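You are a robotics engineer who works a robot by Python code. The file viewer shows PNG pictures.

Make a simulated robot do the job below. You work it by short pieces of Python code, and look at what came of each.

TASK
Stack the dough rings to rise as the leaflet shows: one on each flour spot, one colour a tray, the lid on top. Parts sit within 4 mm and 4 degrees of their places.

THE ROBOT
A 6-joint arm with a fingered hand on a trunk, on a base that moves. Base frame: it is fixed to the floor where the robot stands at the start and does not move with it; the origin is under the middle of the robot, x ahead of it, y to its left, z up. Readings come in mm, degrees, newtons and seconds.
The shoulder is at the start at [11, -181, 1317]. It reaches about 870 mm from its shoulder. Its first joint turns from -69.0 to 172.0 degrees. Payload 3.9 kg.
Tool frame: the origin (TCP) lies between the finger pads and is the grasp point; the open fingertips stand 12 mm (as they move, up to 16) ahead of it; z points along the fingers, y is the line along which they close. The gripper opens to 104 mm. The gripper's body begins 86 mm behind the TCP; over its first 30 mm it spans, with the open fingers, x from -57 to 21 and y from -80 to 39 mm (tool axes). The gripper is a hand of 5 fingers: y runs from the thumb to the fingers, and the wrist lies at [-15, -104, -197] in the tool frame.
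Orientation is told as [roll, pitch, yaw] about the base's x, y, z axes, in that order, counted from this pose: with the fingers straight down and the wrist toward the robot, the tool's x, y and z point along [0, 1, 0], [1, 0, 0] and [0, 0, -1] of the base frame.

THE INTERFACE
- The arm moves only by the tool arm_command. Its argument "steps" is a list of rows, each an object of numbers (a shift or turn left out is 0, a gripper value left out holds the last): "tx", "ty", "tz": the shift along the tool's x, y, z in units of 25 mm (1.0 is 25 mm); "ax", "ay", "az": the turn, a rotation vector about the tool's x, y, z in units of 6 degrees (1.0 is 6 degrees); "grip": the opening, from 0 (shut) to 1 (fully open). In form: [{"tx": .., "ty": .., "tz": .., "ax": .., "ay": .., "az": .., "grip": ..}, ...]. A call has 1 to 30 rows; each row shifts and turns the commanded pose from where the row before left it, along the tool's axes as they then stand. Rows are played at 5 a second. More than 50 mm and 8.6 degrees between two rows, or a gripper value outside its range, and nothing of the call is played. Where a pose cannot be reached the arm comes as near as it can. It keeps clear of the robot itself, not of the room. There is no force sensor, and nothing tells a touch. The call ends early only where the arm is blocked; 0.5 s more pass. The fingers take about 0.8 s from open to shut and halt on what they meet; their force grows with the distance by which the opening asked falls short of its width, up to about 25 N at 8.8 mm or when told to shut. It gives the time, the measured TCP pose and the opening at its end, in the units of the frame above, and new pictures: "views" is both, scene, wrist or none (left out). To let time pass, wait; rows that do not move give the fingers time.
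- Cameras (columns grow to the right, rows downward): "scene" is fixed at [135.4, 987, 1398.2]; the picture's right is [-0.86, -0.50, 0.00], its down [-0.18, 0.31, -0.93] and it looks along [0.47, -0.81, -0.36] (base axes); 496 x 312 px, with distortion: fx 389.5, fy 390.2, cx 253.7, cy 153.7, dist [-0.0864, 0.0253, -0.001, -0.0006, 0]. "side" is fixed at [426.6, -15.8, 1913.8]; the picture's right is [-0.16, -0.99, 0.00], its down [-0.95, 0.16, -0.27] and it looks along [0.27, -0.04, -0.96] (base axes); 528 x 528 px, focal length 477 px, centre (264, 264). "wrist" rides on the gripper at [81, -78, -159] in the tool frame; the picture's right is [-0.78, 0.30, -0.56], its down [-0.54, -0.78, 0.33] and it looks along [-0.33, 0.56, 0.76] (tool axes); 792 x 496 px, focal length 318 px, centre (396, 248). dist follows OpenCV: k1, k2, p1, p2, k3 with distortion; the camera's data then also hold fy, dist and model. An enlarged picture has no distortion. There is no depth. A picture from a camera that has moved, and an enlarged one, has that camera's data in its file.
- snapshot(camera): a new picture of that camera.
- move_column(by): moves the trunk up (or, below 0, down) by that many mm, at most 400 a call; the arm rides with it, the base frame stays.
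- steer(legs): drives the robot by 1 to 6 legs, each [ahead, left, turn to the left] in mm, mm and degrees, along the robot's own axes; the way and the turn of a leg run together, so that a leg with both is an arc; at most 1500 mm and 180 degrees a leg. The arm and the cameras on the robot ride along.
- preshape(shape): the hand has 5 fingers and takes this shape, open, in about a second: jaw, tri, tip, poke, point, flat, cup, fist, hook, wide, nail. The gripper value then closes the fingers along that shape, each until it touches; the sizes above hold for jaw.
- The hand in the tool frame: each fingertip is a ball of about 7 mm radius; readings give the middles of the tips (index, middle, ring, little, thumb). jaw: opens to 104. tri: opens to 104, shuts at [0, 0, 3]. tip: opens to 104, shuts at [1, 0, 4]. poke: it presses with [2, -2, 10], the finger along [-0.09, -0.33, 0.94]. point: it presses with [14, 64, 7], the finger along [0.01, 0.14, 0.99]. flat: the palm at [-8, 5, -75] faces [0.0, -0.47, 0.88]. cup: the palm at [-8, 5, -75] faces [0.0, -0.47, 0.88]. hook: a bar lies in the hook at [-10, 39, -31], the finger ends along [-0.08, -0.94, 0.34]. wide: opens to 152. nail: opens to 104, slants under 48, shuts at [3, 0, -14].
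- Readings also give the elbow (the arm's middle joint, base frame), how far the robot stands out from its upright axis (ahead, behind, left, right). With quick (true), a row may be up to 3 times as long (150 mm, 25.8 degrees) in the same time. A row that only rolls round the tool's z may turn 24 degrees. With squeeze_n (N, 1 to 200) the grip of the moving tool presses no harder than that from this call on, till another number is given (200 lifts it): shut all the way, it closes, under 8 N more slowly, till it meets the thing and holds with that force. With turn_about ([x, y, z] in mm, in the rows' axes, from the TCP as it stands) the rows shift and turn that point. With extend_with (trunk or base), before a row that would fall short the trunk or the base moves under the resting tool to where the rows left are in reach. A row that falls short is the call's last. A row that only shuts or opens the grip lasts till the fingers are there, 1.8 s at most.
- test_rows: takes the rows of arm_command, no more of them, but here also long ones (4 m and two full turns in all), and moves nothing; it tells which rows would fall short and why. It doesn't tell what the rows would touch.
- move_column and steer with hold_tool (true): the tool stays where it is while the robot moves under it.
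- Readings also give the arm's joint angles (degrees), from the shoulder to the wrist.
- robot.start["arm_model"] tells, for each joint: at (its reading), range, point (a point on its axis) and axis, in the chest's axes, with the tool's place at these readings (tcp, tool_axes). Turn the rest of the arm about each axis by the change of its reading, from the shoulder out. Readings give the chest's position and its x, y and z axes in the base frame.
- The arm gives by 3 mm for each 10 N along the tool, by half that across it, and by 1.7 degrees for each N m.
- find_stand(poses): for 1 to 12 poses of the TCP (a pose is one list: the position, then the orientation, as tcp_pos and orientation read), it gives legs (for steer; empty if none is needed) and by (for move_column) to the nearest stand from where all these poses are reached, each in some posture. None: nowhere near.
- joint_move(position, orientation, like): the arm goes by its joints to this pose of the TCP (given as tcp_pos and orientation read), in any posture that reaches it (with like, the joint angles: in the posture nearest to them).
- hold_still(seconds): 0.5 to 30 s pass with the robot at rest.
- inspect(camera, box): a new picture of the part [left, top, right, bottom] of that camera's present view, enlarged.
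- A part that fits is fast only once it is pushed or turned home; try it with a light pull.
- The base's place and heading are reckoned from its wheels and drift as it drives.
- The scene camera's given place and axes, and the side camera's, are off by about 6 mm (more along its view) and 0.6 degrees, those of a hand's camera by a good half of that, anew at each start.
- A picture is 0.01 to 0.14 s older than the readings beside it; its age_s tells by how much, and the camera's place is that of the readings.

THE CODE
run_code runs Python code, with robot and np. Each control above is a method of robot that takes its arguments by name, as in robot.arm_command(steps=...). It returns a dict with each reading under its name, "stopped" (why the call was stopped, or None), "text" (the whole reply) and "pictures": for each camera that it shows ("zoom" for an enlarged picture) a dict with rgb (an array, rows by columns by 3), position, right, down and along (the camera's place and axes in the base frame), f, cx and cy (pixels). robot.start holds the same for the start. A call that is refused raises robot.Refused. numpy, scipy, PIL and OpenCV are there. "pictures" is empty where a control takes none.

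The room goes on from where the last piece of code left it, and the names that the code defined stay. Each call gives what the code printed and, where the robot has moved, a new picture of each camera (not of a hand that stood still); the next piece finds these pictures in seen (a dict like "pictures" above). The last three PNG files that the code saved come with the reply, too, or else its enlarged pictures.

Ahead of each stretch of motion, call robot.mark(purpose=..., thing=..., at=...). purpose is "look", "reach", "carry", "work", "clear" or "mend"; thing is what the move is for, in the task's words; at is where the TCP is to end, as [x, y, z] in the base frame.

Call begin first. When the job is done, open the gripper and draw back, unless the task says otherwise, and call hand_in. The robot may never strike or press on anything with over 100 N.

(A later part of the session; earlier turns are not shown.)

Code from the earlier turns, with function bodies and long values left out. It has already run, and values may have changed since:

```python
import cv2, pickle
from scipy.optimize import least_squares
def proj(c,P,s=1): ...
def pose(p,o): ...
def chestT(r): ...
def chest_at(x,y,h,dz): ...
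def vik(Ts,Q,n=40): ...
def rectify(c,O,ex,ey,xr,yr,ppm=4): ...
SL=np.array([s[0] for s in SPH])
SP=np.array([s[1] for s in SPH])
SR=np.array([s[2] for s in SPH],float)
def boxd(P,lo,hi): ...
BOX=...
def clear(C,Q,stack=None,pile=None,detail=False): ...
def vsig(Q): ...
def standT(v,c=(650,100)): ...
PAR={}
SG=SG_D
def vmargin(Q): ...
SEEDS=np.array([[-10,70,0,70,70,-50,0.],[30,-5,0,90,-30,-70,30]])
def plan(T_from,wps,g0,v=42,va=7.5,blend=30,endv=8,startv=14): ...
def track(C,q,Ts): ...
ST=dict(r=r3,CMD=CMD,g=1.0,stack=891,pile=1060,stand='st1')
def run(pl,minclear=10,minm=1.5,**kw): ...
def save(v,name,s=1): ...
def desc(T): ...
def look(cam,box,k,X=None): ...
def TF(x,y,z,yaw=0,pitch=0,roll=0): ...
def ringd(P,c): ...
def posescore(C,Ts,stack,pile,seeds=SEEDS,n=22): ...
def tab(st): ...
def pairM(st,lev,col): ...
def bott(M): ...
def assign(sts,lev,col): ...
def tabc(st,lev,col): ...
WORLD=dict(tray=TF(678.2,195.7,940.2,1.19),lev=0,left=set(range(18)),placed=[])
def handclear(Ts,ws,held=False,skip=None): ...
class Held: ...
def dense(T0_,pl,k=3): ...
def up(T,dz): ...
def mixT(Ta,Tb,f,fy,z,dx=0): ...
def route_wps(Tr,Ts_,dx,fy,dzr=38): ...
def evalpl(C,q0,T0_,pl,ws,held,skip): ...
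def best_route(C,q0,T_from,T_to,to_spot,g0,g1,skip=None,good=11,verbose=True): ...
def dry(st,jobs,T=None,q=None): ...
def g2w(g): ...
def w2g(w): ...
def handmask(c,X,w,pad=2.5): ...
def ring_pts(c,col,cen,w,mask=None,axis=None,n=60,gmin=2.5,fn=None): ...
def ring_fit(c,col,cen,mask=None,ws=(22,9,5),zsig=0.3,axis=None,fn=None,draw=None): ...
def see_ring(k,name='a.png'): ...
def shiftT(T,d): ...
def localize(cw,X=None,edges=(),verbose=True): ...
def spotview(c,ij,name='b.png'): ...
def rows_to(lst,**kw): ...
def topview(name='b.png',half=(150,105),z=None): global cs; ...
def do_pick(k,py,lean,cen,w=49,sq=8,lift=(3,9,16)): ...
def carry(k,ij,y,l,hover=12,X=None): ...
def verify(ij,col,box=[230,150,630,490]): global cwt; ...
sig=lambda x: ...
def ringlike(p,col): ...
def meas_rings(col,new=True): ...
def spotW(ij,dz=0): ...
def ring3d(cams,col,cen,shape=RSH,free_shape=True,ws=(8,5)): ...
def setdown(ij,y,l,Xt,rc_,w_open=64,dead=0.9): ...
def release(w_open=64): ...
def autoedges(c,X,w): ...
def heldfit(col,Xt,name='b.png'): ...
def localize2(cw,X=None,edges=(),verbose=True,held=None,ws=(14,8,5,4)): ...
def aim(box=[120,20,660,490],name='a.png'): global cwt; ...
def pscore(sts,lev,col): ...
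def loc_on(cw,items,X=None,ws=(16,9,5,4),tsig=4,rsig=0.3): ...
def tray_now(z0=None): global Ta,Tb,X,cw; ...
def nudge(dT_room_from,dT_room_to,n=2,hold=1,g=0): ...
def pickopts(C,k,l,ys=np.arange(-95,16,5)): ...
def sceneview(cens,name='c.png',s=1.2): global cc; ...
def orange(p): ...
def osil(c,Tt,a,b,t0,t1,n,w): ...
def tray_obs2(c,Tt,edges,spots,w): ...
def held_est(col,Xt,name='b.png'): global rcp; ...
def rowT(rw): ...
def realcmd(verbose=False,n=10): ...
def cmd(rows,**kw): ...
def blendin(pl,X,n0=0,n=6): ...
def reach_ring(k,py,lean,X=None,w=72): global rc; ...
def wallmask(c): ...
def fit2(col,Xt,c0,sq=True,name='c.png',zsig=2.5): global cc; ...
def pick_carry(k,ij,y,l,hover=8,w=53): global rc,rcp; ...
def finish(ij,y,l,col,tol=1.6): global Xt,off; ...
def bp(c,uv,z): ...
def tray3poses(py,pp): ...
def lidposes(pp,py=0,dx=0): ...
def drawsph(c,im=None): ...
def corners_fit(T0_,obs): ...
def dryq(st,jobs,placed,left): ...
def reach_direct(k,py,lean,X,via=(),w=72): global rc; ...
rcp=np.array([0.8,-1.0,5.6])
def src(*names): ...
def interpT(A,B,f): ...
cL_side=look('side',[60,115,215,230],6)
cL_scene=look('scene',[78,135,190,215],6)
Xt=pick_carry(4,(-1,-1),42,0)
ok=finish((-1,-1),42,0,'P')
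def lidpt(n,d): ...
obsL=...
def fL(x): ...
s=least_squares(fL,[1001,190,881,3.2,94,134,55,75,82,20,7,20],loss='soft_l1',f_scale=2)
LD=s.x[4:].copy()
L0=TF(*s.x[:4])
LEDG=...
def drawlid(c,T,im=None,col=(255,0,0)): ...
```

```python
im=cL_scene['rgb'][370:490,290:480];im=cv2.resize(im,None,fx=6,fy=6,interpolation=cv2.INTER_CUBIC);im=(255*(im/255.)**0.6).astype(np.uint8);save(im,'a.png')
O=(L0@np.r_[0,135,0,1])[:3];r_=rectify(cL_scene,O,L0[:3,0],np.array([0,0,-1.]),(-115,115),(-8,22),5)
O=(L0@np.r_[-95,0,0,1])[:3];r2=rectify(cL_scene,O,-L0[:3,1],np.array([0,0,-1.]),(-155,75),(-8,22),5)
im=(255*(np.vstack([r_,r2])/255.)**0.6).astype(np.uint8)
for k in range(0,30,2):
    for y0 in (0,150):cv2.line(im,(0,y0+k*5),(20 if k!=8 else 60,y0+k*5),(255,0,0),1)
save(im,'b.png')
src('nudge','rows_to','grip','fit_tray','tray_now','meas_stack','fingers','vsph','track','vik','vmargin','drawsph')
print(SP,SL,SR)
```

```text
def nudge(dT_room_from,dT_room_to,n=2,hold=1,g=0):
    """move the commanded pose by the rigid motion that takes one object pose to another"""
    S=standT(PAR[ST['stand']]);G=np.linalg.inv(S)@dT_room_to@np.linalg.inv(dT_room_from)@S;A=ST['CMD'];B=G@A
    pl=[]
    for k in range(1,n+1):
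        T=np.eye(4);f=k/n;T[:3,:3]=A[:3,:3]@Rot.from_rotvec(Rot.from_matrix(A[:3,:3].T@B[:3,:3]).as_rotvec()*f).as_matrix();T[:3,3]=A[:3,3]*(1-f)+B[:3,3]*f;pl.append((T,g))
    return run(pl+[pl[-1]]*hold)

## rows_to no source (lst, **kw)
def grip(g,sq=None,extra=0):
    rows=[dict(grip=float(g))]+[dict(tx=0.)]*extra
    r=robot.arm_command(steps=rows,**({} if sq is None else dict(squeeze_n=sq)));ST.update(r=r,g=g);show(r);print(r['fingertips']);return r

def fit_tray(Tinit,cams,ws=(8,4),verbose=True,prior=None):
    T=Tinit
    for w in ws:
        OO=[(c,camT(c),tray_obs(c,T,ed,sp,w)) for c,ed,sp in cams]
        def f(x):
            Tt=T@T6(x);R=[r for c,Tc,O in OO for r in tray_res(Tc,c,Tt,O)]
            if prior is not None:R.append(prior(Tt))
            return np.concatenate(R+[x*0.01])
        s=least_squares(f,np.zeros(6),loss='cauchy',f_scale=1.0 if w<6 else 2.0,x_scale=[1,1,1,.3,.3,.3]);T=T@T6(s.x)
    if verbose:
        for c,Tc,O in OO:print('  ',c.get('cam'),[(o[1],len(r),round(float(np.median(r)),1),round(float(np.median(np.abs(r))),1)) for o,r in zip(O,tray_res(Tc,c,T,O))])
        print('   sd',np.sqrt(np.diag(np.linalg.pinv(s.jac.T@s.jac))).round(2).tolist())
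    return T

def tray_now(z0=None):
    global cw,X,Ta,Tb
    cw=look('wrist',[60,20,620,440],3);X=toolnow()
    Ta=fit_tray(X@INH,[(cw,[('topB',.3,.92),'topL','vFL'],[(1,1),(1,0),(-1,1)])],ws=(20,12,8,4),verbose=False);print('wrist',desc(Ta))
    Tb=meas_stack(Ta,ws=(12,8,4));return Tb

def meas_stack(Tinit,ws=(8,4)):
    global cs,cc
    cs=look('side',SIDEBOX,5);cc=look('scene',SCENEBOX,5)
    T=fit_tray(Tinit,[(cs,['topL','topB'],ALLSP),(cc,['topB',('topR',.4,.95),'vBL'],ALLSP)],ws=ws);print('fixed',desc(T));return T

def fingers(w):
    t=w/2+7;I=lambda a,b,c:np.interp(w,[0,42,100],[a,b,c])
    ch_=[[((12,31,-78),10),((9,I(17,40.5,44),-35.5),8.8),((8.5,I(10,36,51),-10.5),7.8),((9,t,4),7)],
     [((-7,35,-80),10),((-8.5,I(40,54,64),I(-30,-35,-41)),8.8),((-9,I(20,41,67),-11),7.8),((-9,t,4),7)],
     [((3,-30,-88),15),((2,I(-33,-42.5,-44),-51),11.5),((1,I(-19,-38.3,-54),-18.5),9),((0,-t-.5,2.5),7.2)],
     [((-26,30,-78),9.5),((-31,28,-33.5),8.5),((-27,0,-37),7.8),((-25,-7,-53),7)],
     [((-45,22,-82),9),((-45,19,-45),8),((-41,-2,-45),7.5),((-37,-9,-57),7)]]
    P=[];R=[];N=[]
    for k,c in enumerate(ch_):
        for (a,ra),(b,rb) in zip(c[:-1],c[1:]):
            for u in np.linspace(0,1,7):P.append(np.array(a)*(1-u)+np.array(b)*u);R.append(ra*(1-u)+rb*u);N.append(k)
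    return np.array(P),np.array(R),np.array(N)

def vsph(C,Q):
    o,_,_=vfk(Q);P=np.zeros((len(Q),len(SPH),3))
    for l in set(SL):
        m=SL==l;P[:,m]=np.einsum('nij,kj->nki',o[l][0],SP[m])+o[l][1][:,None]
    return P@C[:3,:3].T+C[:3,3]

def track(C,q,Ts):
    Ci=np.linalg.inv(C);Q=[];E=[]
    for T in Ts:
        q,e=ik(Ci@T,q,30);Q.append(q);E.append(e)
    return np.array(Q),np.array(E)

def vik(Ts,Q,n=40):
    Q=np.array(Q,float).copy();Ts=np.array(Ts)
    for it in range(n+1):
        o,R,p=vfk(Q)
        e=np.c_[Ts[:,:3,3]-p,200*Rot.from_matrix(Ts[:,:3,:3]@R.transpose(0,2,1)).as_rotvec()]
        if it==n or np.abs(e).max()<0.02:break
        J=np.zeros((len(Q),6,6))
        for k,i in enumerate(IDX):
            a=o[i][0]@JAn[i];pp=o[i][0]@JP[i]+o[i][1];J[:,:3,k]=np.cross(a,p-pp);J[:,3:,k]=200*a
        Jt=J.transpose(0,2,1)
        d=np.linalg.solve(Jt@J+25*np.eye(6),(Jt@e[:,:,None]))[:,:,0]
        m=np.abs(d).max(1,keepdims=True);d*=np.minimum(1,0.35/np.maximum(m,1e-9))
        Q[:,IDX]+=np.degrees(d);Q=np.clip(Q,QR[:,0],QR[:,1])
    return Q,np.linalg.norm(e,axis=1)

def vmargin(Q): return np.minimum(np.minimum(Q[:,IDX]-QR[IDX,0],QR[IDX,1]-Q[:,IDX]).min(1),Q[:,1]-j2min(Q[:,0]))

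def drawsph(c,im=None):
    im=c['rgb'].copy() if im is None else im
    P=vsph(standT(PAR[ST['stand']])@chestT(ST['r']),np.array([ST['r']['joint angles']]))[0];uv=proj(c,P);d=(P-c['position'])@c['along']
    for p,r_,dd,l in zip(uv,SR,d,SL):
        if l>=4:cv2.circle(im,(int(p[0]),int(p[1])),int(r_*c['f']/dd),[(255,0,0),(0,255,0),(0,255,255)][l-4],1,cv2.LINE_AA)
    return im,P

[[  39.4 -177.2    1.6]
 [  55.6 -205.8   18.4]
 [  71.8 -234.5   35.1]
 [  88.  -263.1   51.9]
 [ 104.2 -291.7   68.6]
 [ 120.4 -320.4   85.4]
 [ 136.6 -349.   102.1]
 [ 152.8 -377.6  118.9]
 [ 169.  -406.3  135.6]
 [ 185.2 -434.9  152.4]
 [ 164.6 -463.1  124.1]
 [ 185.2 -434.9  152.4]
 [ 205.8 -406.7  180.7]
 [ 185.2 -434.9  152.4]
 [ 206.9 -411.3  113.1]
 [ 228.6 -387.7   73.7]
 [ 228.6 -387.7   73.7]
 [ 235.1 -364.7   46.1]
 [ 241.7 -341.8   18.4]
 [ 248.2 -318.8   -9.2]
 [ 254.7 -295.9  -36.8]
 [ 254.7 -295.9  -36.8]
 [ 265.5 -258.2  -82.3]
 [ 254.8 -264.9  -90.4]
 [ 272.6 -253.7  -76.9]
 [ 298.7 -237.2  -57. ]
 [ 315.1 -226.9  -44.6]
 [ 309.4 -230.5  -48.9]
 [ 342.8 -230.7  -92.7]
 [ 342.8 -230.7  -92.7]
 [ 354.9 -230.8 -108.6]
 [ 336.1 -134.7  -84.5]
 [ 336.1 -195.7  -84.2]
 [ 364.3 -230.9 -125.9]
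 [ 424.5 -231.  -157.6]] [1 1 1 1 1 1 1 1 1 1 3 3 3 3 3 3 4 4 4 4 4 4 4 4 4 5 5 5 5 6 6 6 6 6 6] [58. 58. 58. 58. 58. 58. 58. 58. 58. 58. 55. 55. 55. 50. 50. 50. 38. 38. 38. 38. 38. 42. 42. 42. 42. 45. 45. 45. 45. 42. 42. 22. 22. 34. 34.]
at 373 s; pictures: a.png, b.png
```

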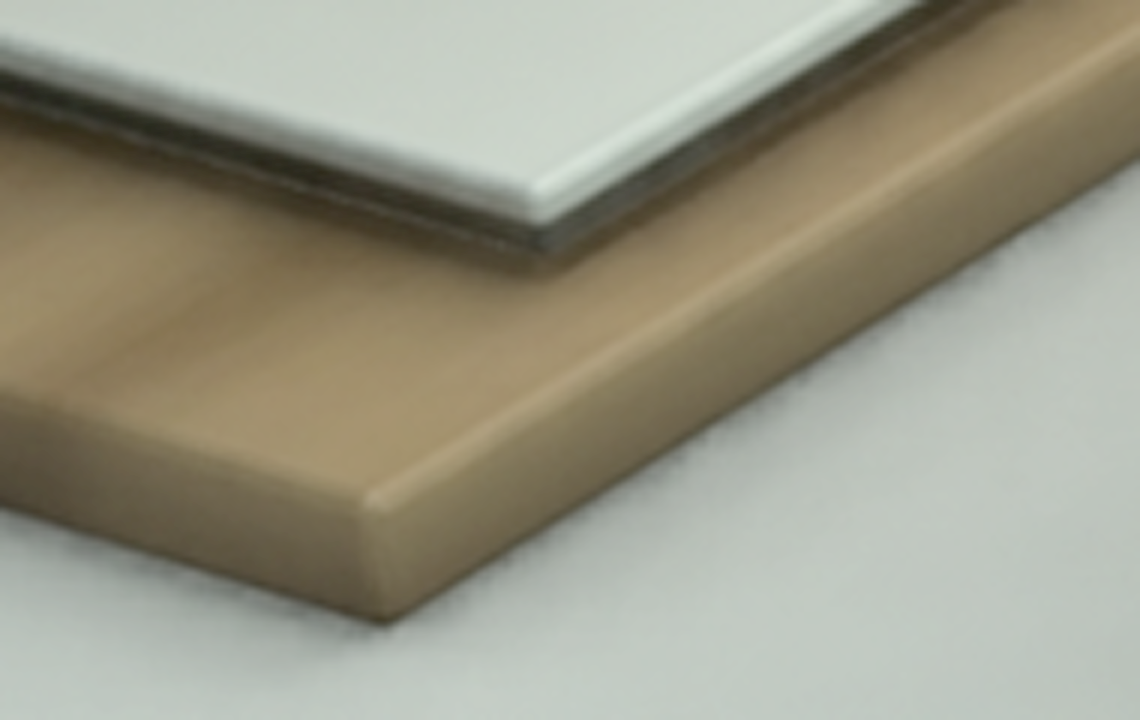

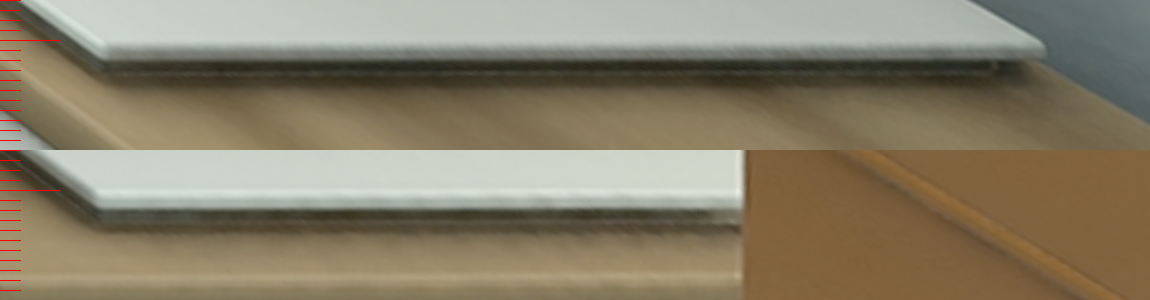

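```python
L0=TF(1000.7,189.8,882.3,3.15);LD=np.array([95,135,59,75,82,19.5,7,18.5])
L1=up(WORLD['tray'],3.2)
ST['pile']=883
def Gl(pp,ll,h_=13.5): return pose([0,0,h_],[ll,pp,0])
print(Gl(10,0).round(2));print(Gl(0,10).round(2));print(SEEDS)
import itertools,time
t0=time.time();tab={}
opts=[(pp,ll) for pp in (-5,0,5,10) for ll in (-15,0,15)]
Ts=[L0@Gl(*o) for o in opts]
for x_ in (190,220):
  for y_ in (-20,20,60,100,140,180,220):
    for h_ in (42,50,58,66,74,82):
        s,q=posescore(chest_at(x_,y_,h_,35),Ts,1041,883);tab[x_,y_,h_]=s
print(time.time()-t0)
for x_ in (190,220):
  print('x',x_)
  for y_ in (-20,20,60,100,140,180,220):
    print(y_,[(h_,int(tab[x_,y_,h_].max()),opts[tab[x_,y_,h_].argmax()],int(tab[x_,y_,h_][4])) for h_ in (42,50,58,66,74,82)])
```

```text
[[ 0.   1.  -0.2  0. ]
 [ 1.   0.   0.   0. ]
 [ 0.  -0.2 -1.  13.5]
 [ 0.   0.   0.   1. ]]
[[ 0.   1.   0.   0. ]
 [ 1.   0.   0.2  0. ]
 [ 0.2  0.  -1.  13.5]
 [ 0.   0.   0.   1. ]]
[[-10.  70.   0.  70.  70. -50.   0.]
 [ 30.  -5.   0.  90. -30. -70.  30.]]
3.112398386001587
x 190
-20 [(42, -20, (-5, -15), -20), (50, -20, (-5, -15), -20), (58, -20, (-5, -15), -20), (66, 10, (0, 15), -20), (74, 13, (5, 15), 7), (82, 17, (5, 15), 7)]
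20 [(42, -20, (-5, -15), -20), (50, -20, (-5, -15), -20), (58, 0, (0, 15), -20), (66, 11, (5, 15), 8), (74, 17, (5, 15), 4), (82, 17, (5, 0), 10)]
60 [(42, -20, (-5, -15), -20), (50, 4, (-5, 15), -20), (58, 8, (0, 15), 4), (66, 16, (5, 15), 4), (74, 20, (5, 15), 5), (82, 17, (5, 0), 13)]
100 [(42, -20, (-5, -15), -20), (50, 8, (0, 15), -20), (58, 15, (5, 15), 6), (66, 17, (5, 15), 3), (74, 20, (5, 0), 9), (82, 17, (5, -15), 13)]
140 [(42, 7, (-5, 15), -20), (50, 12, (0, 15), 11), (58, 17, (5, 15), 4), (66, 20, (5, 15), 5), (74, 20, (5, 0), 12), (82, 14, (5, -15), 1)]
180 [(42, 7, (-5, 15), -20), (50, 11, (0, 15), 8), (58, 19, (5, 15), 4), (66, 19, (5, 0), 8), (74, 17, (5, -15), 15), (82, 10, (10, -15), -20)]
220 [(42, 7, (-5, 15), 4), (50, 13, (5, 0), 7), (58, 19, (5, 15), 5), (66, 21, (5, 0), 11), (74, 17, (5, -15), 7), (82, 5, (10, 15), -20)]
x 220
-20 [(42, -20, (-5, -15), -20), (50, 0, (-5, 15), -20), (58, 5, (0, 15), -20), (66, 13, (10, 15), 3), (74, 21, (10, 15), 2), (82, 22, (5, 15), 9)]
20 [(42, -20, (-5, -15), -20), (50, 10, (0, 15), -20), (58, 11, (5, 15), 4), (66, 17, (10, 15), 0), (74, 24, (10, 15), 3), (82, 22, (5, 0), 13)]
60 [(42, 1, (-5, 15), -20), (50, 16, (5, 15), 8), (58, 17, (10, 15), 0), (66, 18, (10, 15), -1), (74, 22, (10, 0), 7), (82, 19, (5, -15), 14)]
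100 [(42, 11, (0, 15), 1), (50, 17, (5, 0), 3), (58, 17, (10, 0), -3), (66, 23, (10, 15), 1), (74, 24, (5, 0), 12), (82, 17, (5, -15), -20)]
140 [(42, 15, (5, 15), 7), (50, 18, (10, 15), -1), (58, 15, (10, -15), -2), (66, 23, (10, 15), 5), (74, 22, (10, -15), 14), (82, 9, (10, -15), -20)]
180 [(42, 17, (5, 0), 4), (50, 17, (10, 0), -3), (58, 16, (10, 15), 0), (66, 24, (10, 0), 10), (74, 19, (5, -15), 0), (82, -20, (-5, -15), -20)]
220 [(42, 13, (5, 0), 0), (50, 18, (10, 15), -2), (58, 23, (10, 15), 4), (66, 21, (5, 0), 13), (74, 12, (10, -15), -20), (82, -20, (-5, -15), -20)]
at 373 s; pictures: none, as the robot has not moved
```

```python
opts=[(pp,ll) for pp in (0,5,10,15) for ll in (-15,0,15,25)]
Ts=[L0@Gl(*o) for o in opts]+[L1@Gl(*o) for o in opts]+[up(L1,35)@Gl(*o) for o in opts]
res=[];t0=time.time()
for dz in (35,-25,-85):
 for x_ in (180,205,225):
  for y_ in (-20,30,80,130,180,230):
    for h_ in (26,34,42,50,58,66,74):
        s,q=posescore(chest_at(x_,y_,h_,dz),Ts,1041,883);s=s.reshape(3,-1);m=s.min(0);k=m.argmax();res.append((round(m[k],1),x_,y_,h_,dz,opts[k],s[:,k].round().tolist(),q[k].round().tolist(),q[k+len(opts)].round().tolist()))
print(time.time()-t0)
for r_ in sorted(res,key=lambda r:-r[0])[:15]:print(r_)
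```

```text
28.714409589767456
(np.float64(6.6), 205, -20, 58, 35, (0, 25), [10.0, 7.0, 9.0], [44.0, 29.0, 0.0, 29.0, 22.0, -33.0, 37.0], [5.0, 5.0, 0.0, 129.0, -15.0, -94.0, 60.0])
(np.float64(5.4), 225, -20, 58, 35, (5, 25), [12.0, 5.0, 8.0], [40.0, 30.0, 0.0, 38.0, 23.0, -42.0, 41.0], [6.0, 3.0, 0.0, 131.0, -13.0, -100.0, 60.0])
(np.float64(4.9), 205, 80, 50, 35, (0, 15), [9.0, 7.0, 5.0], [42.0, 27.0, 0.0, 36.0, 14.0, -42.0, 33.0], [4.0, 5.0, 0.0, 134.0, -14.0, -102.0, 47.0])
(np.float64(4.8), 205, 130, 42, 35, (0, 15), [10.0, 5.0, 6.0], [49.0, 22.0, 0.0, 27.0, 15.0, -39.0, 23.0], [4.0, 3.0, 0.0, 135.0, -11.0, -101.0, 41.0])
(np.float64(4.5), 205, -20, 66, 35, (5, 25), [13.0, 8.0, 5.0], [33.0, 39.0, 0.0, 39.0, 32.0, -41.0, 43.0], [-6.0, 32.0, 0.0, 136.0, 5.0, -97.0, 89.0])
(np.float64(3.7), 205, 30, 58, 35, (0, 15), [5.0, 11.0, 4.0], [36.0, 32.0, 0.0, 40.0, 14.0, -43.0, 41.0], [4.0, 9.0, 0.0, 133.0, -15.0, -104.0, 56.0])
(np.float64(3.3), 225, -20, 66, 35, (5, 25), [7.0, 6.0, 3.0], [24.0, 40.0, 0.0, 51.0, 30.0, -44.0, 51.0], [-5.0, 23.0, 0.0, 138.0, -2.0, -100.0, 82.0])
(np.float64(2.7), 180, 30, 50, -25, (0, 25), [7.0, 10.0, 3.0], [54.0, 27.0, 0.0, 26.0, 23.0, -40.0, 28.0], [15.0, 7.0, 0.0, 132.0, -7.0, -105.0, 53.0])
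(np.float64(1.9), 205, 30, 50, 35, (0, 25), [3.0, 2.0, 4.0], [50.0, 25.0, 0.0, 23.0, 24.0, -32.0, 27.0], [5.0, 0.0, 0.0, 131.0, -13.0, -93.0, 51.0])
(np.float64(1.9), 180, 80, 50, -25, (5, 25), [7.0, 4.0, 2.0], [52.0, 32.0, 0.0, 29.0, 31.0, -47.0, 24.0], [4.0, 35.0, 0.0, 140.0, 20.0, -104.0, 79.0])
(np.float64(1.8), 180, 30, 58, -25, (5, 25), [2.0, 4.0, 2.0], [43.0, 38.0, 0.0, 38.0, 32.0, -49.0, 33.0], [1.0, 43.0, 0.0, 140.0, 20.0, -102.0, 90.0])
(np.float64(1.7), 225, 30, 58, 35, (5, 25), [6.0, 5.0, 2.0], [29.0, 35.0, 0.0, 50.0, 30.0, -45.0, 43.0], [-4.0, 17.0, 0.0, 139.0, -2.0, -100.0, 72.0])
(np.float64(1.7), 180, -20, 58, -25, (0, 25), [2.0, 10.0, 3.0], [48.0, 32.0, 0.0, 32.0, 22.0, -41.0, 36.0], [14.0, 13.0, 0.0, 131.0, -7.0, -105.0, 62.0])
(np.float64(1.3), 180, 130, 42, -25, (0, 25), [5.0, 3.0, 1.0], [52.0, 27.0, 0.0, 30.0, 30.0, -44.0, 18.0], [5.0, 26.0, 0.0, 141.0, 13.0, -101.0, 65.0])
(np.float64(0.9), 180, 130, 50, 35, (0, 15), [1.0, 5.0, 1.0], [49.0, 31.0, 0.0, 21.0, 23.0, -36.0, 21.0], [-9.0, 35.0, 0.0, 139.0, 7.0, -97.0, 73.0])
at 373 s; pictures: none, as the robot has not moved
```

```python
u_=np.linspace(-1,1,15)
def rectpts(a,b,z): return np.vstack([np.c_[a*u_,0*u_+s*b,0*u_+z] for s in (-1,1)]+[np.c_[0*u_+s*a,b*u_,0*u_+z] for s in (-1,1)])
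LP=np.vstack([rectpts(95,135,0),rectpts(95,135,-3.5),rectpts(91,131,-11)]+[np.c_[0*u_+a,131*u_,0*u_-11] for a in np.linspace(-85,85,18)])
def lidclear(Ts):
    Ti=np.linalg.inv(WORLD['tray']);out=[]
    for T in Ts:
        P=LP@T[:3,:3].T+T[:3,3];L=P@Ti[:3,:3].T+Ti[:3,3]
        out.append([boxd(L,[-96,-137,-200],[96,137,0]).min(),1113-P[:,0].max(),min(boxd(P,*BOX[k]).min() for k in ('jar','leaf1','leaf2','leaf3'))])
    return np.array(out)
def lidpath(par_,G,xe):
    x2,z2,t2,x3,z3,t3=par_
    W=[up(L0,22),TF(x2,191,z2,2.8,t2),TF(x3,193,z3,2.2,t3),TF(xe,196,1078,1.55,0)]
    return plan(L0@G,[(W[0]@G,0,16)]+[(w@G,0) for w in W[1:]],0,v=32,va=5,blend=[12,45,30])
def evlid(st,G,par_,xe,q0=None):
    C=chest_at(*st)
    if q0 is None:s,q=posescore(C,[L0@G],1041,883);q0=q[0]
    pl=lidpath(par_,G,xe);Ts=[L0@G]+[p[0] for p in pl];Q,E=track(C,q0,Ts)
    if E.max()>0.5:return -30,None,None,None
    lc=lidclear([T@np.linalg.inv(G) for T in dense(L0@G,pl,2)])
    m=vmargin(Q).min();sg=(vsig(Q)*SG).min();c=clear(C,Q,1041,883);k=c.argmin()
    return min(m,(sg-10)/1.5,c.min()/1.5,lc[:,0].min()/1.5),dict(m=round(m),sg=round(sg),c=(k,)+clear(C,Q[k:k+1],1041,883,True)[0],lc=lc.min(0).round().tolist(),n=len(pl)),Q,pl
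print(TF(0,0,0,0,-10).round(2))
for st in [(220,100,50,35),(220,140,50,35),(220,140,42,35),(220,60,58,35),(220,100,58,35),(220,100,66,35),(220,180,66,35),(205,140,58,35),(220,20,74,35)]:
  for o in [(5,0),(10,0),(5,12)]:
    s,info,Q,pl=evlid(st,Gl(*o),[905,990,-5,890,1100,-14],825);print(st,o,round(s,1),info)
```

```text
[[ 1.  -0.  -0.2  0. ]
 [ 0.   1.  -0.   0. ]
 [ 0.2  0.   1.   0. ]
 [ 0.   0.   0.   1. ]]
(220, 100, 50, 35) (5, 0) -5.7 {'m': 4, 'sg': 36, 'c': (np.int64(11), -9, 'stack', 3), 'lc': [26.0, 10.0, 60.0], 'n': 13}
(220, 100, 50, 35) (10, 0) -30 None
(220, 100, 50, 35) (5, 12) 2.7 {'m': 13, 'sg': 48, 'c': (np.int64(3), 4, 'stack', 3), 'lc': [26.0, 10.0, 60.0], 'n': 13}
(220, 140, 50, 35) (5, 0) -7.3 {'m': 5, 'sg': 47, 'c': (np.int64(4), -11, 'stack', 3), 'lc': [26.0, 10.0, 60.0], 'n': 13}
(220, 140, 50, 35) (10, 0) -7.1 {'m': 2, 'sg': 29, 'c': (np.int64(10), -11, 'awn', 5), 'lc': [26.0, 10.0, 60.0], 'n': 13}
(220, 140, 50, 35) (5, 12) 3.1 {'m': 21, 'sg': 24, 'c': (np.int64(3), 5, 'stack', 3), 'lc': [26.0, 10.0, 60.0], 'n': 13}
(220, 140, 42, 35) (5, 0) -1.7 {'m': 5, 'sg': 11, 'c': (np.int64(12), -3, 'stack', 1), 'lc': [26.0, 10.0, 60.0], 'n': 13}
(220, 140, 42, 35) (10, 0) -30 None
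(220, 140, 42, 35) (5, 12) -1.9 {'m': 12, 'sg': 32, 'c': (np.int64(4), -3, 'stack', 3), 'lc': [26.0, 10.0, 60.0], 'n': 13}
(220, 60, 58, 35) (5, 0) 2.7 {'m': 3, 'sg': 45, 'c': (np.int64(10), 4, 'awn', 5), 'lc': [26.0, 10.0, 60.0], 'n': 13}
(220, 60, 58, 35) (10, 0) -7.1 {'m': 1, 'sg': 20, 'c': (np.int64(10), -11, 'awn', 5), 'lc': [26.0, 10.0, 60.0], 'n': 13}
(220, 60, 58, 35) (5, 12) 4.1 {'m': 19, 'sg': 32, 'c': (np.int64(10), 6, 'awn', 5), 'lc': [26.0, 10.0, 60.0], 'n': 13}
(220, 100, 58, 35) (5, 0) 2.7 {'m': 9, 'sg': 29, 'c': (np.int64(10), 4, 'awn', 5), 'lc': [26.0, 10.0, 60.0], 'n': 13}
(220, 100, 58, 35) (10, 0) -7.1 {'m': 8, 'sg': 30, 'c': (np.int64(10), -11, 'awn', 5), 'lc': [26.0, 10.0, 60.0], 'n': 13}
(220, 100, 58, 35) (5, 12) -30 None
(220, 100, 66, 35) (5, 0) -30 None
(220, 100, 66, 35) (10, 0) -30 None
(220, 100, 66, 35) (5, 12) -30 None
(220, 180, 66, 35) (5, 0) -30 None
(220, 180, 66, 35) (10, 0) -30 None
(220, 180, 66, 35) (5, 12) -30 None
(205, 140, 58, 35) (5, 0) -30 None
(205, 140, 58, 35) (10, 0) -30 None
(205, 140, 58, 35) (5, 12) -30 None
(220, 20, 74, 35) (5, 0) -30 None
(220, 20, 74, 35) (10, 0) -30 None
(220, 20, 74, 35) (5, 12) -30 None
at 373 s; pictures: none, as the robot has not moved
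```

```python
def vtrack(C,q0,Ts):
    Ci=np.linalg.inv(C);Q=[];E=[];q=np.array(q0,float)[None]
    for T in Ts:
        q,e=vik((Ci@T)[None],q,12);Q.append(q[0]);E.append(e[0])
    return np.array(Q),np.array(E)
def lerpTs(Ws,n):
    return [interpT(a,b,f) for a,b in zip(Ws[:-1],Ws[1:]) for f in np.arange(1,n+1)/n]
def sc(C,Q,E,Ls=None):
    if E.max()>0.6:return -30-E.max()/10,{}
    m=vmargin(Q).min();sg=(vsig(Q)*SG).min();c=clear(C,Q,1041,883);k=int(c.argmin());d=dict(m=round(m),sg=round(sg),c=(k,)+clear(C,Q[k:k+1],1041,883,True)[0]);s=min(m,(sg-10)/1.5,c.min()/1.5)
    if Ls is not None:
        lc=lidclear(Ls);d['lc']=lc.min(0).round().tolist();s=min(s,lc[:,0].min()/1.2,lc[:,2].min()/1.5)
    return s,d
def evAll(v,verbose=False):
    ax,ay,ah,dx,dy,dh,pp,ll,x1,z1,x2,z2,t2,x3,z3,t3=v;G=Gl(pp,ll);CA=chest_at(ax,ay,ah,35);CB=chest_at(ax+dx,ay+dy,ah+dh,35)
    s0,q=posescore(CA,[L0@G],1041,883,seeds=np.array([[40,30,0,40,20,-45,35.]]))
    if s0[0]<-10:return -60
    Lu=TF(x1,190,z1,3.15);Ls=[L0]+lerpTs([up(L0,15),Lu],2);Q,E=vtrack(CA,q[0],[L@G for L in Ls]);s1,d1=sc(CA,Q,E,Ls)
    q1=Q[-1:];s2=99;d2=None
    for f in (0.33,0.66,1):
        C=chest_at(ax+dx*f,ay+dy*f,ah+dh*f,35);Lb=C@np.linalg.inv(CA)@Lu;s,d=sc(C,q1,E[-1:],[Lb])
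        if s<s2:s2,d2=s,d
    Ls=lerpTs([Lb,TF(x2,192,z2,2.5,t2),TF(x3,193,z3,2.2,t3),TF(780,195,1085,1.8,t3/3),up(L1,28),L1],3);Q,E=vtrack(CB,q1[0],[L@G for L in Ls]);s3,d3=sc(CB,Q,E)
    lc=lidclear(Ls[:12]);s3=min(s3,lc[:,0].min()/1.2);d3['lc']=lc.min(0).round().tolist()
    if verbose:print(round(s1,1),d1,'\n',round(s2,1),d2,desc(Lb),'\n',round(s3,1),d3,'\n',q[0].round(),q1.round(),Q[[2,5,8,11,-1]].round())
    return min(s1,s2,s3)
for v in ([220,100,50,-115,0,0,5,0,1000,945,892,1000,-4,885,1100,-14],[220,100,58,-115,0,0,5,10,1000,945,892,1000,-4,885,1100,-14],[220,60,58,-115,0,0,5,10,1000,945,892,1000,-4,885,1100,-14]):
    t0=time.time();print(v,evAll(v,True),time.time()-t0)
```

```text
17.2 {'m': 30, 'sg': 36, 'c': (0, 27, 'stack', 4), 'lc': [127.0, 10.0, 65.0]} 
 9.7 {'m': 43, 'sg': 61, 'c': (0, 41, 'stack', 3), 'lc': [12.0, 126.0, 60.0]} ([885.0, 190.0, 945.0], [0.0, 0.0, 3.15]) 
 1.0 {'m': 1, 'sg': 60, 'c': (5, 2, 'awn', 5), 'lc': [14.0, 120.0, 59.0]} 
 [ 46.  24.   0.  32.  -0. -52.  33.] [[ 42.  27.   0.  49.   3. -66.  32.]] [[  42.   28.    0.   59.    2.  -72.   34.]
 [  39.   30.    0.   78.   -2.  -81.   36.]
 [  30.   28.    0.   98.    2. -101.   41.]
 [  22.   21.    0.  115.   -2. -114.   43.]
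 [  18.   21.    0.  114.   -3. -109.   44.]]
[220, 100, 50, -115, 0, 0, 5, 0, 1000, 945, 892, 1000, -4, 885, 1100, -14] 1.0081747812050803 0.09842276573181152
5.2 {'m': 49, 'sg': 60, 'c': (0, 8, 'stack', 3), 'lc': [127.0, 10.0, 65.0]} 
 9.7 {'m': 51, 'sg': 67, 'c': (0, 37, 'stack', 3), 'lc': [12.0, 126.0, 60.0]} ([885.0, 190.0, 945.0], [0.0, 0.0, 3.15]) 
 -34.0 {'lc': [14.0, 120.0, 59.0]} 
 [ 26.  38.   0.  53.  22. -54.  41.] [[ 23.  43.   0.  66.  25. -64.  45.]] [[ 22.  47.   0.  74.  25. -68.  49.]
 [ 15.  57.   0.  92.  24. -73.  60.]
 [-11.  82.   0. 113.  41. -70.  92.]
 [-21.  89.   0. 132.  45. -74. 110.]
 [-26.  89.   0. 129.  39. -69. 113.]]
[220, 100, 58, -115, 0, 0, 5, 10, 1000, 945, 892, 1000, -4, 885, 1100, -14] -34.03346157608623 0.14647912979125977
7.4 {'m': 44, 'sg': 54, 'c': (0, 11, 'stack', 3), 'lc': [127.0, 10.0, 65.0]} 
 9.7 {'m': 50, 'sg': 68, 'c': (0, 35, 'stack', 3), 'lc': [12.0, 126.0, 60.0]} ([885.0, 190.0, 945.0], [0.0, 0.0, 3.15]) 
 1.8 {'m': 12, 'sg': 33, 'c': (5, 3, 'awn', 5), 'lc': [14.0, 120.0, 59.0]} 
 [ 33.  34.   0.  46.  16. -53.  40.] [[ 31.  38.   0.  60.  19. -65.  43.]] [[  30.   40.    0.   69.   17.  -70.   46.]
 [  26.   46.    0.   86.   14.  -77.   53.]
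 [  15.   49.    0.  107.   23.  -92.   66.]
 [   7.   46.    0.  124.   22. -103.   76.]
 [   4.   43.    0.  122.   19. -100.   74.]]
[220, 60, 58, -115, 0, 0, 5, 10, 1000, 945, 892, 1000, -4, 885, 1100, -14] 1.818778004174149 0.1152033805847168
at 373 s; pictures: none, as the robot has not moved
```

```python
rng=np.random.default_rng(1)
lo=np.array([190,-10,42,-170,-70,-14,0,-12,940,925,880,960,-15,860,1070,-22]);hi=np.array([222,200,75,-60,70,14,9,14,1000,985,920,1060,5,910,1125,0])
def cem(f,mu,sd,lo,hi,iters,n=36,ne=8,best=None):
    mu=np.array(mu,float);sd=np.array(sd,float);best=best or (f(mu),mu.copy());el=[best]
    for it in range(iters):
        V=np.clip(mu+sd*rng.standard_normal((n,len(mu))),lo,hi);el=sorted([(f(v),v) for v in V]+el[:3],key=lambda r:-r[0])[:ne]
        Ev=np.array([e[1] for e in el]);mu=0.2*mu+0.8*Ev.mean(0);sd=0.65*sd+0.35*(Ev.std(0)*1.25+0.002*(hi-lo));best=el[0]
    return best,mu,sd
fo=lambda v:evAll(v)-0.08*abs(v[7])-0.1*v[6]
t0=time.time()
best,mu,sd=cem(fo,[218,80,54,-110,0,0,4,3,995,950,895,1000,-6,888,1100,-17],[5,35,5,15,20,4,2,5,10,15,6,20,4,6,10,3],lo,hi,14)
print(time.time()-t0,best[0],best[1].round(1).tolist());evAll(best[1],True);print(sd.round(1))
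```

```text
44.2278311252594 11.863534102246959 [220.1, 113.6, 42.0, -108.1, -12.4, -1.8, 1.1, 14.0, 997.8, 938.1, 888.9, 1025.0, -10.3, 881.5, 1104.4, -20.5]
13.1 {'m': 33, 'sg': 41, 'c': (0, 20, 'stack', 4), 'lc': [124.0, 10.0, 65.0]} 
 17.3 {'m': 38, 'sg': 69, 'c': (0, 29, 'stack', 3), 'lc': [21.0, 123.0, 74.0]} ([891.7, 152.9, 938.1], [0.0, 0.0, 1.33]) 
 13.1 {'m': 13, 'sg': 71, 'c': (0, 29, 'stack', 3), 'lc': [18.0, 123.0, 73.0]} 
 [ 45.  21.   0.  35.  11. -44.  28.] [[ 41.  23.   0.  52.  12. -57.  31.]] [[  38.   20.    0.   70.    3.  -62.   35.]
 [  35.   20.    0.   84.   -2.  -65.   37.]
 [  29.   17.    0.  101.    1.  -88.   40.]
 [  22.    9.    0.  117.   -3. -102.   41.]
 [  18.    9.    0.  115.   -4.  -97.   42.]]
[ 2.5 25.5  2.1 10.3 22.5  2.2  0.5  2.3  5.9 16.1  5.9 15.3  3.1  5.9  9.1  1.2]
at 373 s; pictures: none, as the robot has not moved
```

```python
c1=look('side',[60,300,460,528],3);c2=look('scene',[150,150,496,312],3)
a=np.linspace(0,2*np.pi,90)
def circ(c,im,x,y,z,r,col):
    cv2.polylines(im,[(proj(c,np.c_[x+r*np.cos(a),y+r*np.sin(a),0*a+z])*16-8).astype(np.int32)],True,col,1,cv2.LINE_AA,4)
im=c1['rgb'].copy()
for z,col in ((0,(255,0,0)),(250,(255,255,0))):
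    circ(c1,im,116.8,-19.5,z,284,col);circ(c1,im,215,114,z,284,col)
for z,col in ((0,(255,0,0)),(250,(255,255,0)),(865,(0,255,0))):
    cv2.polylines(im,[(proj(c1,np.c_[np.full(20,540),np.linspace(-500,400,20),np.full(20,z)])*16-8).astype(np.int32)],False,col,1,cv2.LINE_AA,4)
save(im,'a.png');save(c2,'b.png')
```

```text
at 373 s; pictures: a.png, b.png
```

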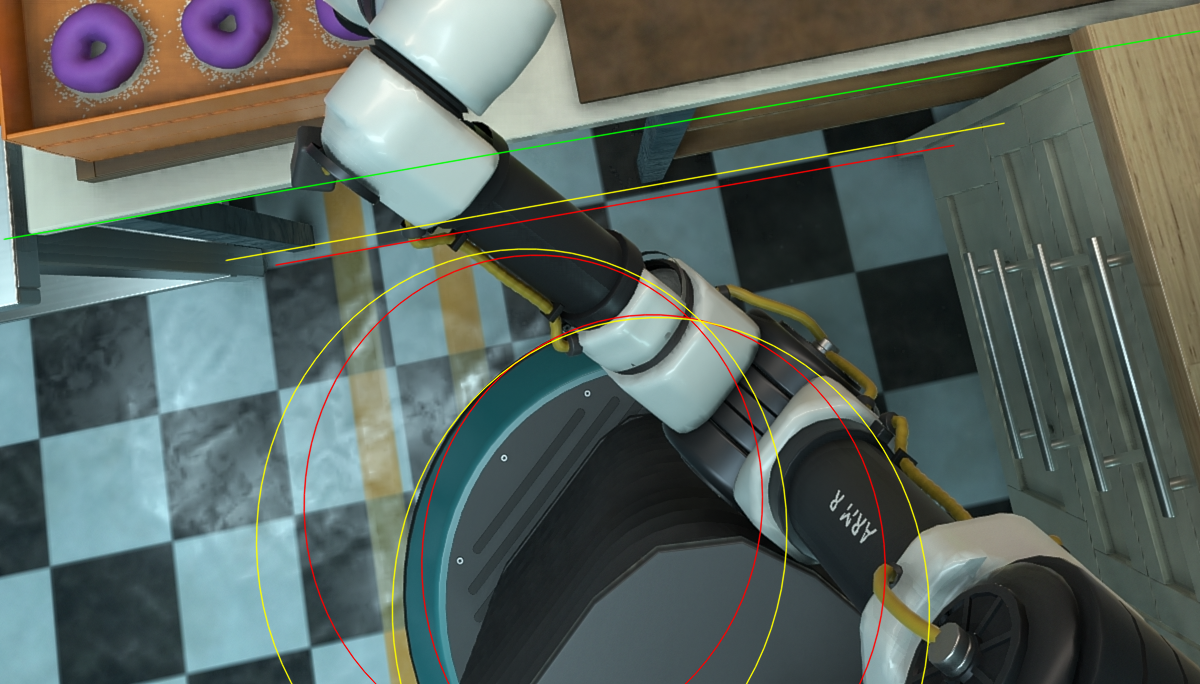

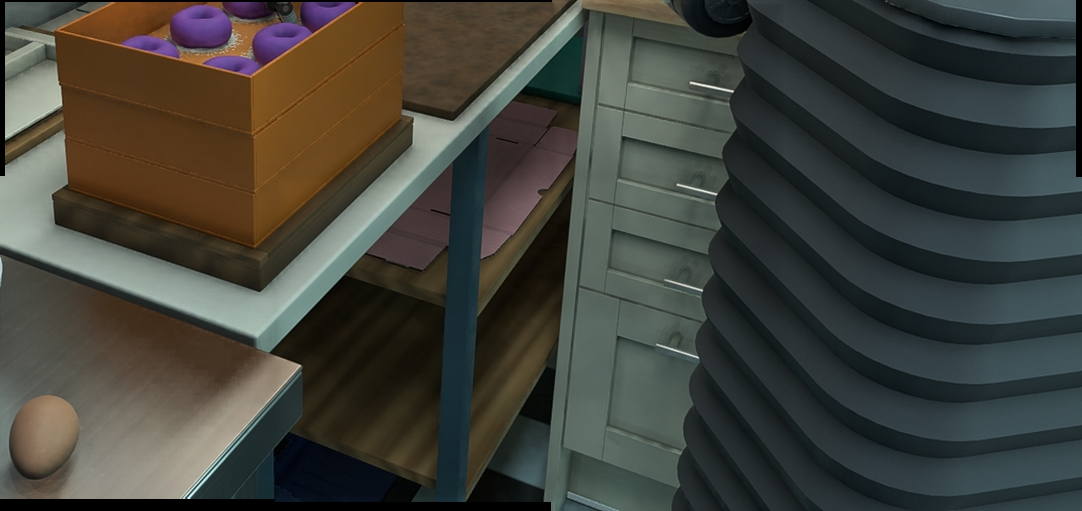

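```python
lo=np.array([190,20,41.6,-170,-50,0,0,8,960,925,880,960,-15,860,1070,-22]);hi=np.array([220,200,41.61,-60,30,0.01,3,16,1000,985,920,1060,5,910,1125,0])
fo=lambda v:evAll(v)-0.08*abs(v[7])-0.4*v[6]+0.12*v[15]
t0=time.time()
best,mu,sd=cem(fo,[217,114,41.6,-108,-5,0,1,14,995,945,890,1025,-9,880,1100,-18],[4,25,0,10,15,0,1,2,8,12,5,15,3,6,8,2],lo,hi,14)
print(time.time()-t0,best[0],best[1].round(1).tolist());evAll(best[1],True);print(sd.round(1))
```

```text
39.073282957077026 11.910580487939733 [213.4, 125.6, 41.6, -105.4, 19.1, 0.0, 0.9, 15.4, 997.2, 946.5, 891.9, 1058.6, -12.0, 880.5, 1094.8, -17.4]
15.6 {'m': 30, 'sg': 34, 'c': (0, 23, 'stack', 4), 'lc': [124.0, 10.0, 65.0]} 
 15.8 {'m': 40, 'sg': 68, 'c': (0, 34, 'stack', 3), 'lc': [19.0, 119.0, 41.0]} ([891.8, 209.1, 946.5], [0.0, 0.0, 3.15]) 
 16.0 {'m': 16, 'sg': 52, 'c': (5, 33, 'awn', 5), 'lc': [19.0, 119.0, 47.0]} 
 [ 47.  22.   0.  32.  15. -42.  25.] [[ 41.  24.   0.  52.  15. -57.  30.]] [[ 33.  30.   0.  79.  12. -65.  37.]
 [ 30.  31.   0.  88.   9. -66.  40.]
 [ 22.  31.   0. 106.  14. -86.  48.]
 [ 13.  27.   0. 124.  13. -99.  54.]
 [  9.  26.   0. 122.  10. -94.  54.]]
[ 1.5  8.7  0.   5.8 13.   0.   0.5  1.   2.5 19.6  3.1 11.8  2.7  4.6  4.7  2.4]
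at 373 s; pictures: none, as the robot has not moved
```

```python
GL=Gl(0.5,15);SA=(213,125,41.6);SB_=(108,140,41.6)
bx,by,bh=ST['r']['robot x, y, heading'];S=standT(PAR['st9']);C=S@chestT(ST['r']);q0=np.array(ST['r']['joint angles'])
dA=np.array([SA[0]-bx,SA[1]-by,0]);Tg=L0@GL;Tq=shiftT(up(Tg,55),-dA+[-3,0,0]);print(desc(Tq))
res=[]
for f in (0.2,0.4,0.6,0.8):
  for p in [(740,70,1072),(770,60,1070),(790,70,1072),(760,40,1065)]:
    V=interpT(Xt,Tq,f);V[:3,3]=p
    pl=plan(Xt,[(up(Xt,60),w2g(62),24),(V,w2g(58)),(Tq,w2g(52))],ST['g'],v=44,va=7.5,blend=[16,60])
    ST['pile']=902;s,info,Q=evalpl(C,q0,Xt,pl,[g2w(p_[1]) for p_ in pl],False,None);ST['pile']=883
    hc=handclear([p_[0] for p_ in pl[4:]],[g2w(p_[1]) for p_ in pl[4:]]).min()
    res.append((s,f,p,info,hc.round(),pl,Q))
res.sort(key=lambda r:-r[0])
for r_ in res[:10]:print(r_[:5])
Q=res[0][6];print(Q[-1].round())
for f in np.linspace(0,1,7):
    Cf=shiftT(C,dA*f);print(round(f,2),clear(Cf,Q[-1:],1041,883,True),handclear([shiftT(Tq,dA*f)],[52]).round())
```

```text
([901.5, 45.3, 950.8], [-179.48, -15.0, 93.02])
(np.float64(12.408677066729673), 0.6, (760, 40, 1065), {'m': 12, 'sg': 64, 'c': 40, 'hc': np.float64(7.4), 'dq': 13, 'n': 12}, np.float64(12.0))
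(np.float64(12.398224354833161), 0.6, (770, 60, 1070), {'m': 12, 'sg': 64, 'c': 40, 'hc': np.float64(7.4), 'dq': 12, 'n': 12}, np.float64(8.0))
(np.float64(12.391201201251711), 0.4, (760, 40, 1065), {'m': 12, 'sg': 64, 'c': 40, 'hc': np.float64(7.4), 'dq': 12, 'n': 12}, np.float64(10.0))
(np.float64(12.380652577729355), 0.4, (770, 60, 1070), {'m': 12, 'sg': 64, 'c': 39, 'hc': np.float64(7.4), 'dq': 12, 'n': 12}, np.float64(12.0))
(np.float64(12.36356234660661), 0.2, (740, 70, 1072), {'m': 12, 'sg': 64, 'c': 39, 'hc': np.float64(7.3), 'dq': 11, 'n': 12}, np.float64(8.0))
(np.float64(12.354270561515483), 0.2, (790, 70, 1072), {'m': 12, 'sg': 64, 'c': 39, 'hc': np.float64(7.3), 'dq': 9, 'n': 13}, np.float64(11.0))
(np.float64(12.31506678408146), 0.8, (760, 40, 1065), {'m': 12, 'sg': 64, 'c': 38, 'hc': np.float64(7.3), 'dq': 12, 'n': 14}, np.float64(14.0))
(np.float64(12.314847074737614), 0.2, (760, 40, 1065), {'m': 12, 'sg': 64, 'c': 38, 'hc': np.float64(7.3), 'dq': 11, 'n': 13}, np.float64(13.0))
(np.float64(12.314750270457132), 0.2, (770, 60, 1070), {'m': 12, 'sg': 64, 'c': 38, 'hc': np.float64(7.3), 'dq': 10, 'n': 13}, np.float64(16.0))
(np.float64(11.465449033145203), 0.4, (790, 70, 1072), {'m': 12, 'sg': 64, 'c': 40, 'hc': np.float64(5.2), 'dq': 11, 'n': 12}, np.float64(8.0))
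[ 41.  24.   0.  50.  14. -54.  29.]
0.0 [(44, 'leaf2', 6)] [54.]
0.17 [(52, 'stack', 4)] [54.]
0.33 [(49, 'stack', 4)] [54.]
0.5 [(46, 'stack', 3)] [54.]
0.67 [(36, 'stack', 3)] [54.]
0.83 [(32, 'stack', 3)] [54.]
1.0 [(32, 'stack', 3)] [54.]
at 373 s; pictures: none, as the robot has not moved
```

```python
V=interpT(Xt,Tq,0.25);V[:3,3]=(775,50,1076)
pl=plan(Xt,[(up(Xt,66),w2g(62),24),(V,w2g(58)),(Tq,w2g(52))],ST['g'],v=44,va=7.5,blend=[16,60])
s,info,Q=evalpl(C,q0,Xt,pl,[g2w(p_[1]) for p_ in pl],False,None);hc=handclear(dense(Xt,pl,2),np.repeat([g2w(p_[1]) for p_ in pl],2));print(s,info,hc.round());assert s>8 and hc[8:].min()>12
robot.mark(purpose='reach',thing='lid',at=[float(a) for a in Tg[:3,3]])
run(blendin(pl,Xt,2),minm=0.5);WORLD['placed'].append((-1,-1));meas_rings('P')
```

```text
12.332987962521802 {'m': 12, 'sg': 64, 'c': 39, 'hc': np.float64(7.3), 'dq': 11, 'n': 13} [ 7.  8. 12. 15. 21. 28. 28. 29. 27. 26. 26. 24. 21. 24. 24. 23. 23. 27. 34. 43. 51. 60. 66. 61. 58. 54.]
rows 13 ikerr 0.0 margin 12.0 sig 64.0 clear (40, 'stack', 6) dq 11.0 qend [ 41.  24.  50.  14. -54.  29.]
None t 376.5 tcp [901.3, 46.1, 950.2] [15.0, 0.6, 3.5] w 51.0 q [40.4, 23.5, 0.0, 52.1, 14.0, -55.9, 30.0] base [116.7, -19.5, 41.6] chest [99.6, -41.1, 1351.7]
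cmd-meas [0.3 1.  0.6] [-0.14, 0.0, 0.13]
(-1, 1) off x -0.5 y -1.5  |1.6|  (to base 0.6)  size 57.3 x 58.4
(1, 1) off x -0.3 y -0.5  |0.6|  (to base 0.4)  size 54.5 x 61.2
(1, -1) off x 0.7 y -1.0  |1.2|  (to base 0.8)  size 56.6 x 58.3
(-1, 0) off x -0.7 y -0.4  |0.8|  (to base 0.6)  size 57.2 x 57.6
(1, 0) off x 0.6 y -0.2  |0.6|  (to base 0.9)  size 57.1 x 58.5
(-1, -1) off x 0.3 y -0.1  |0.3|  (to base 0.8)  size 55.7 x 57.8
at 376 s; pictures: scene, wrist, side, b.png
```

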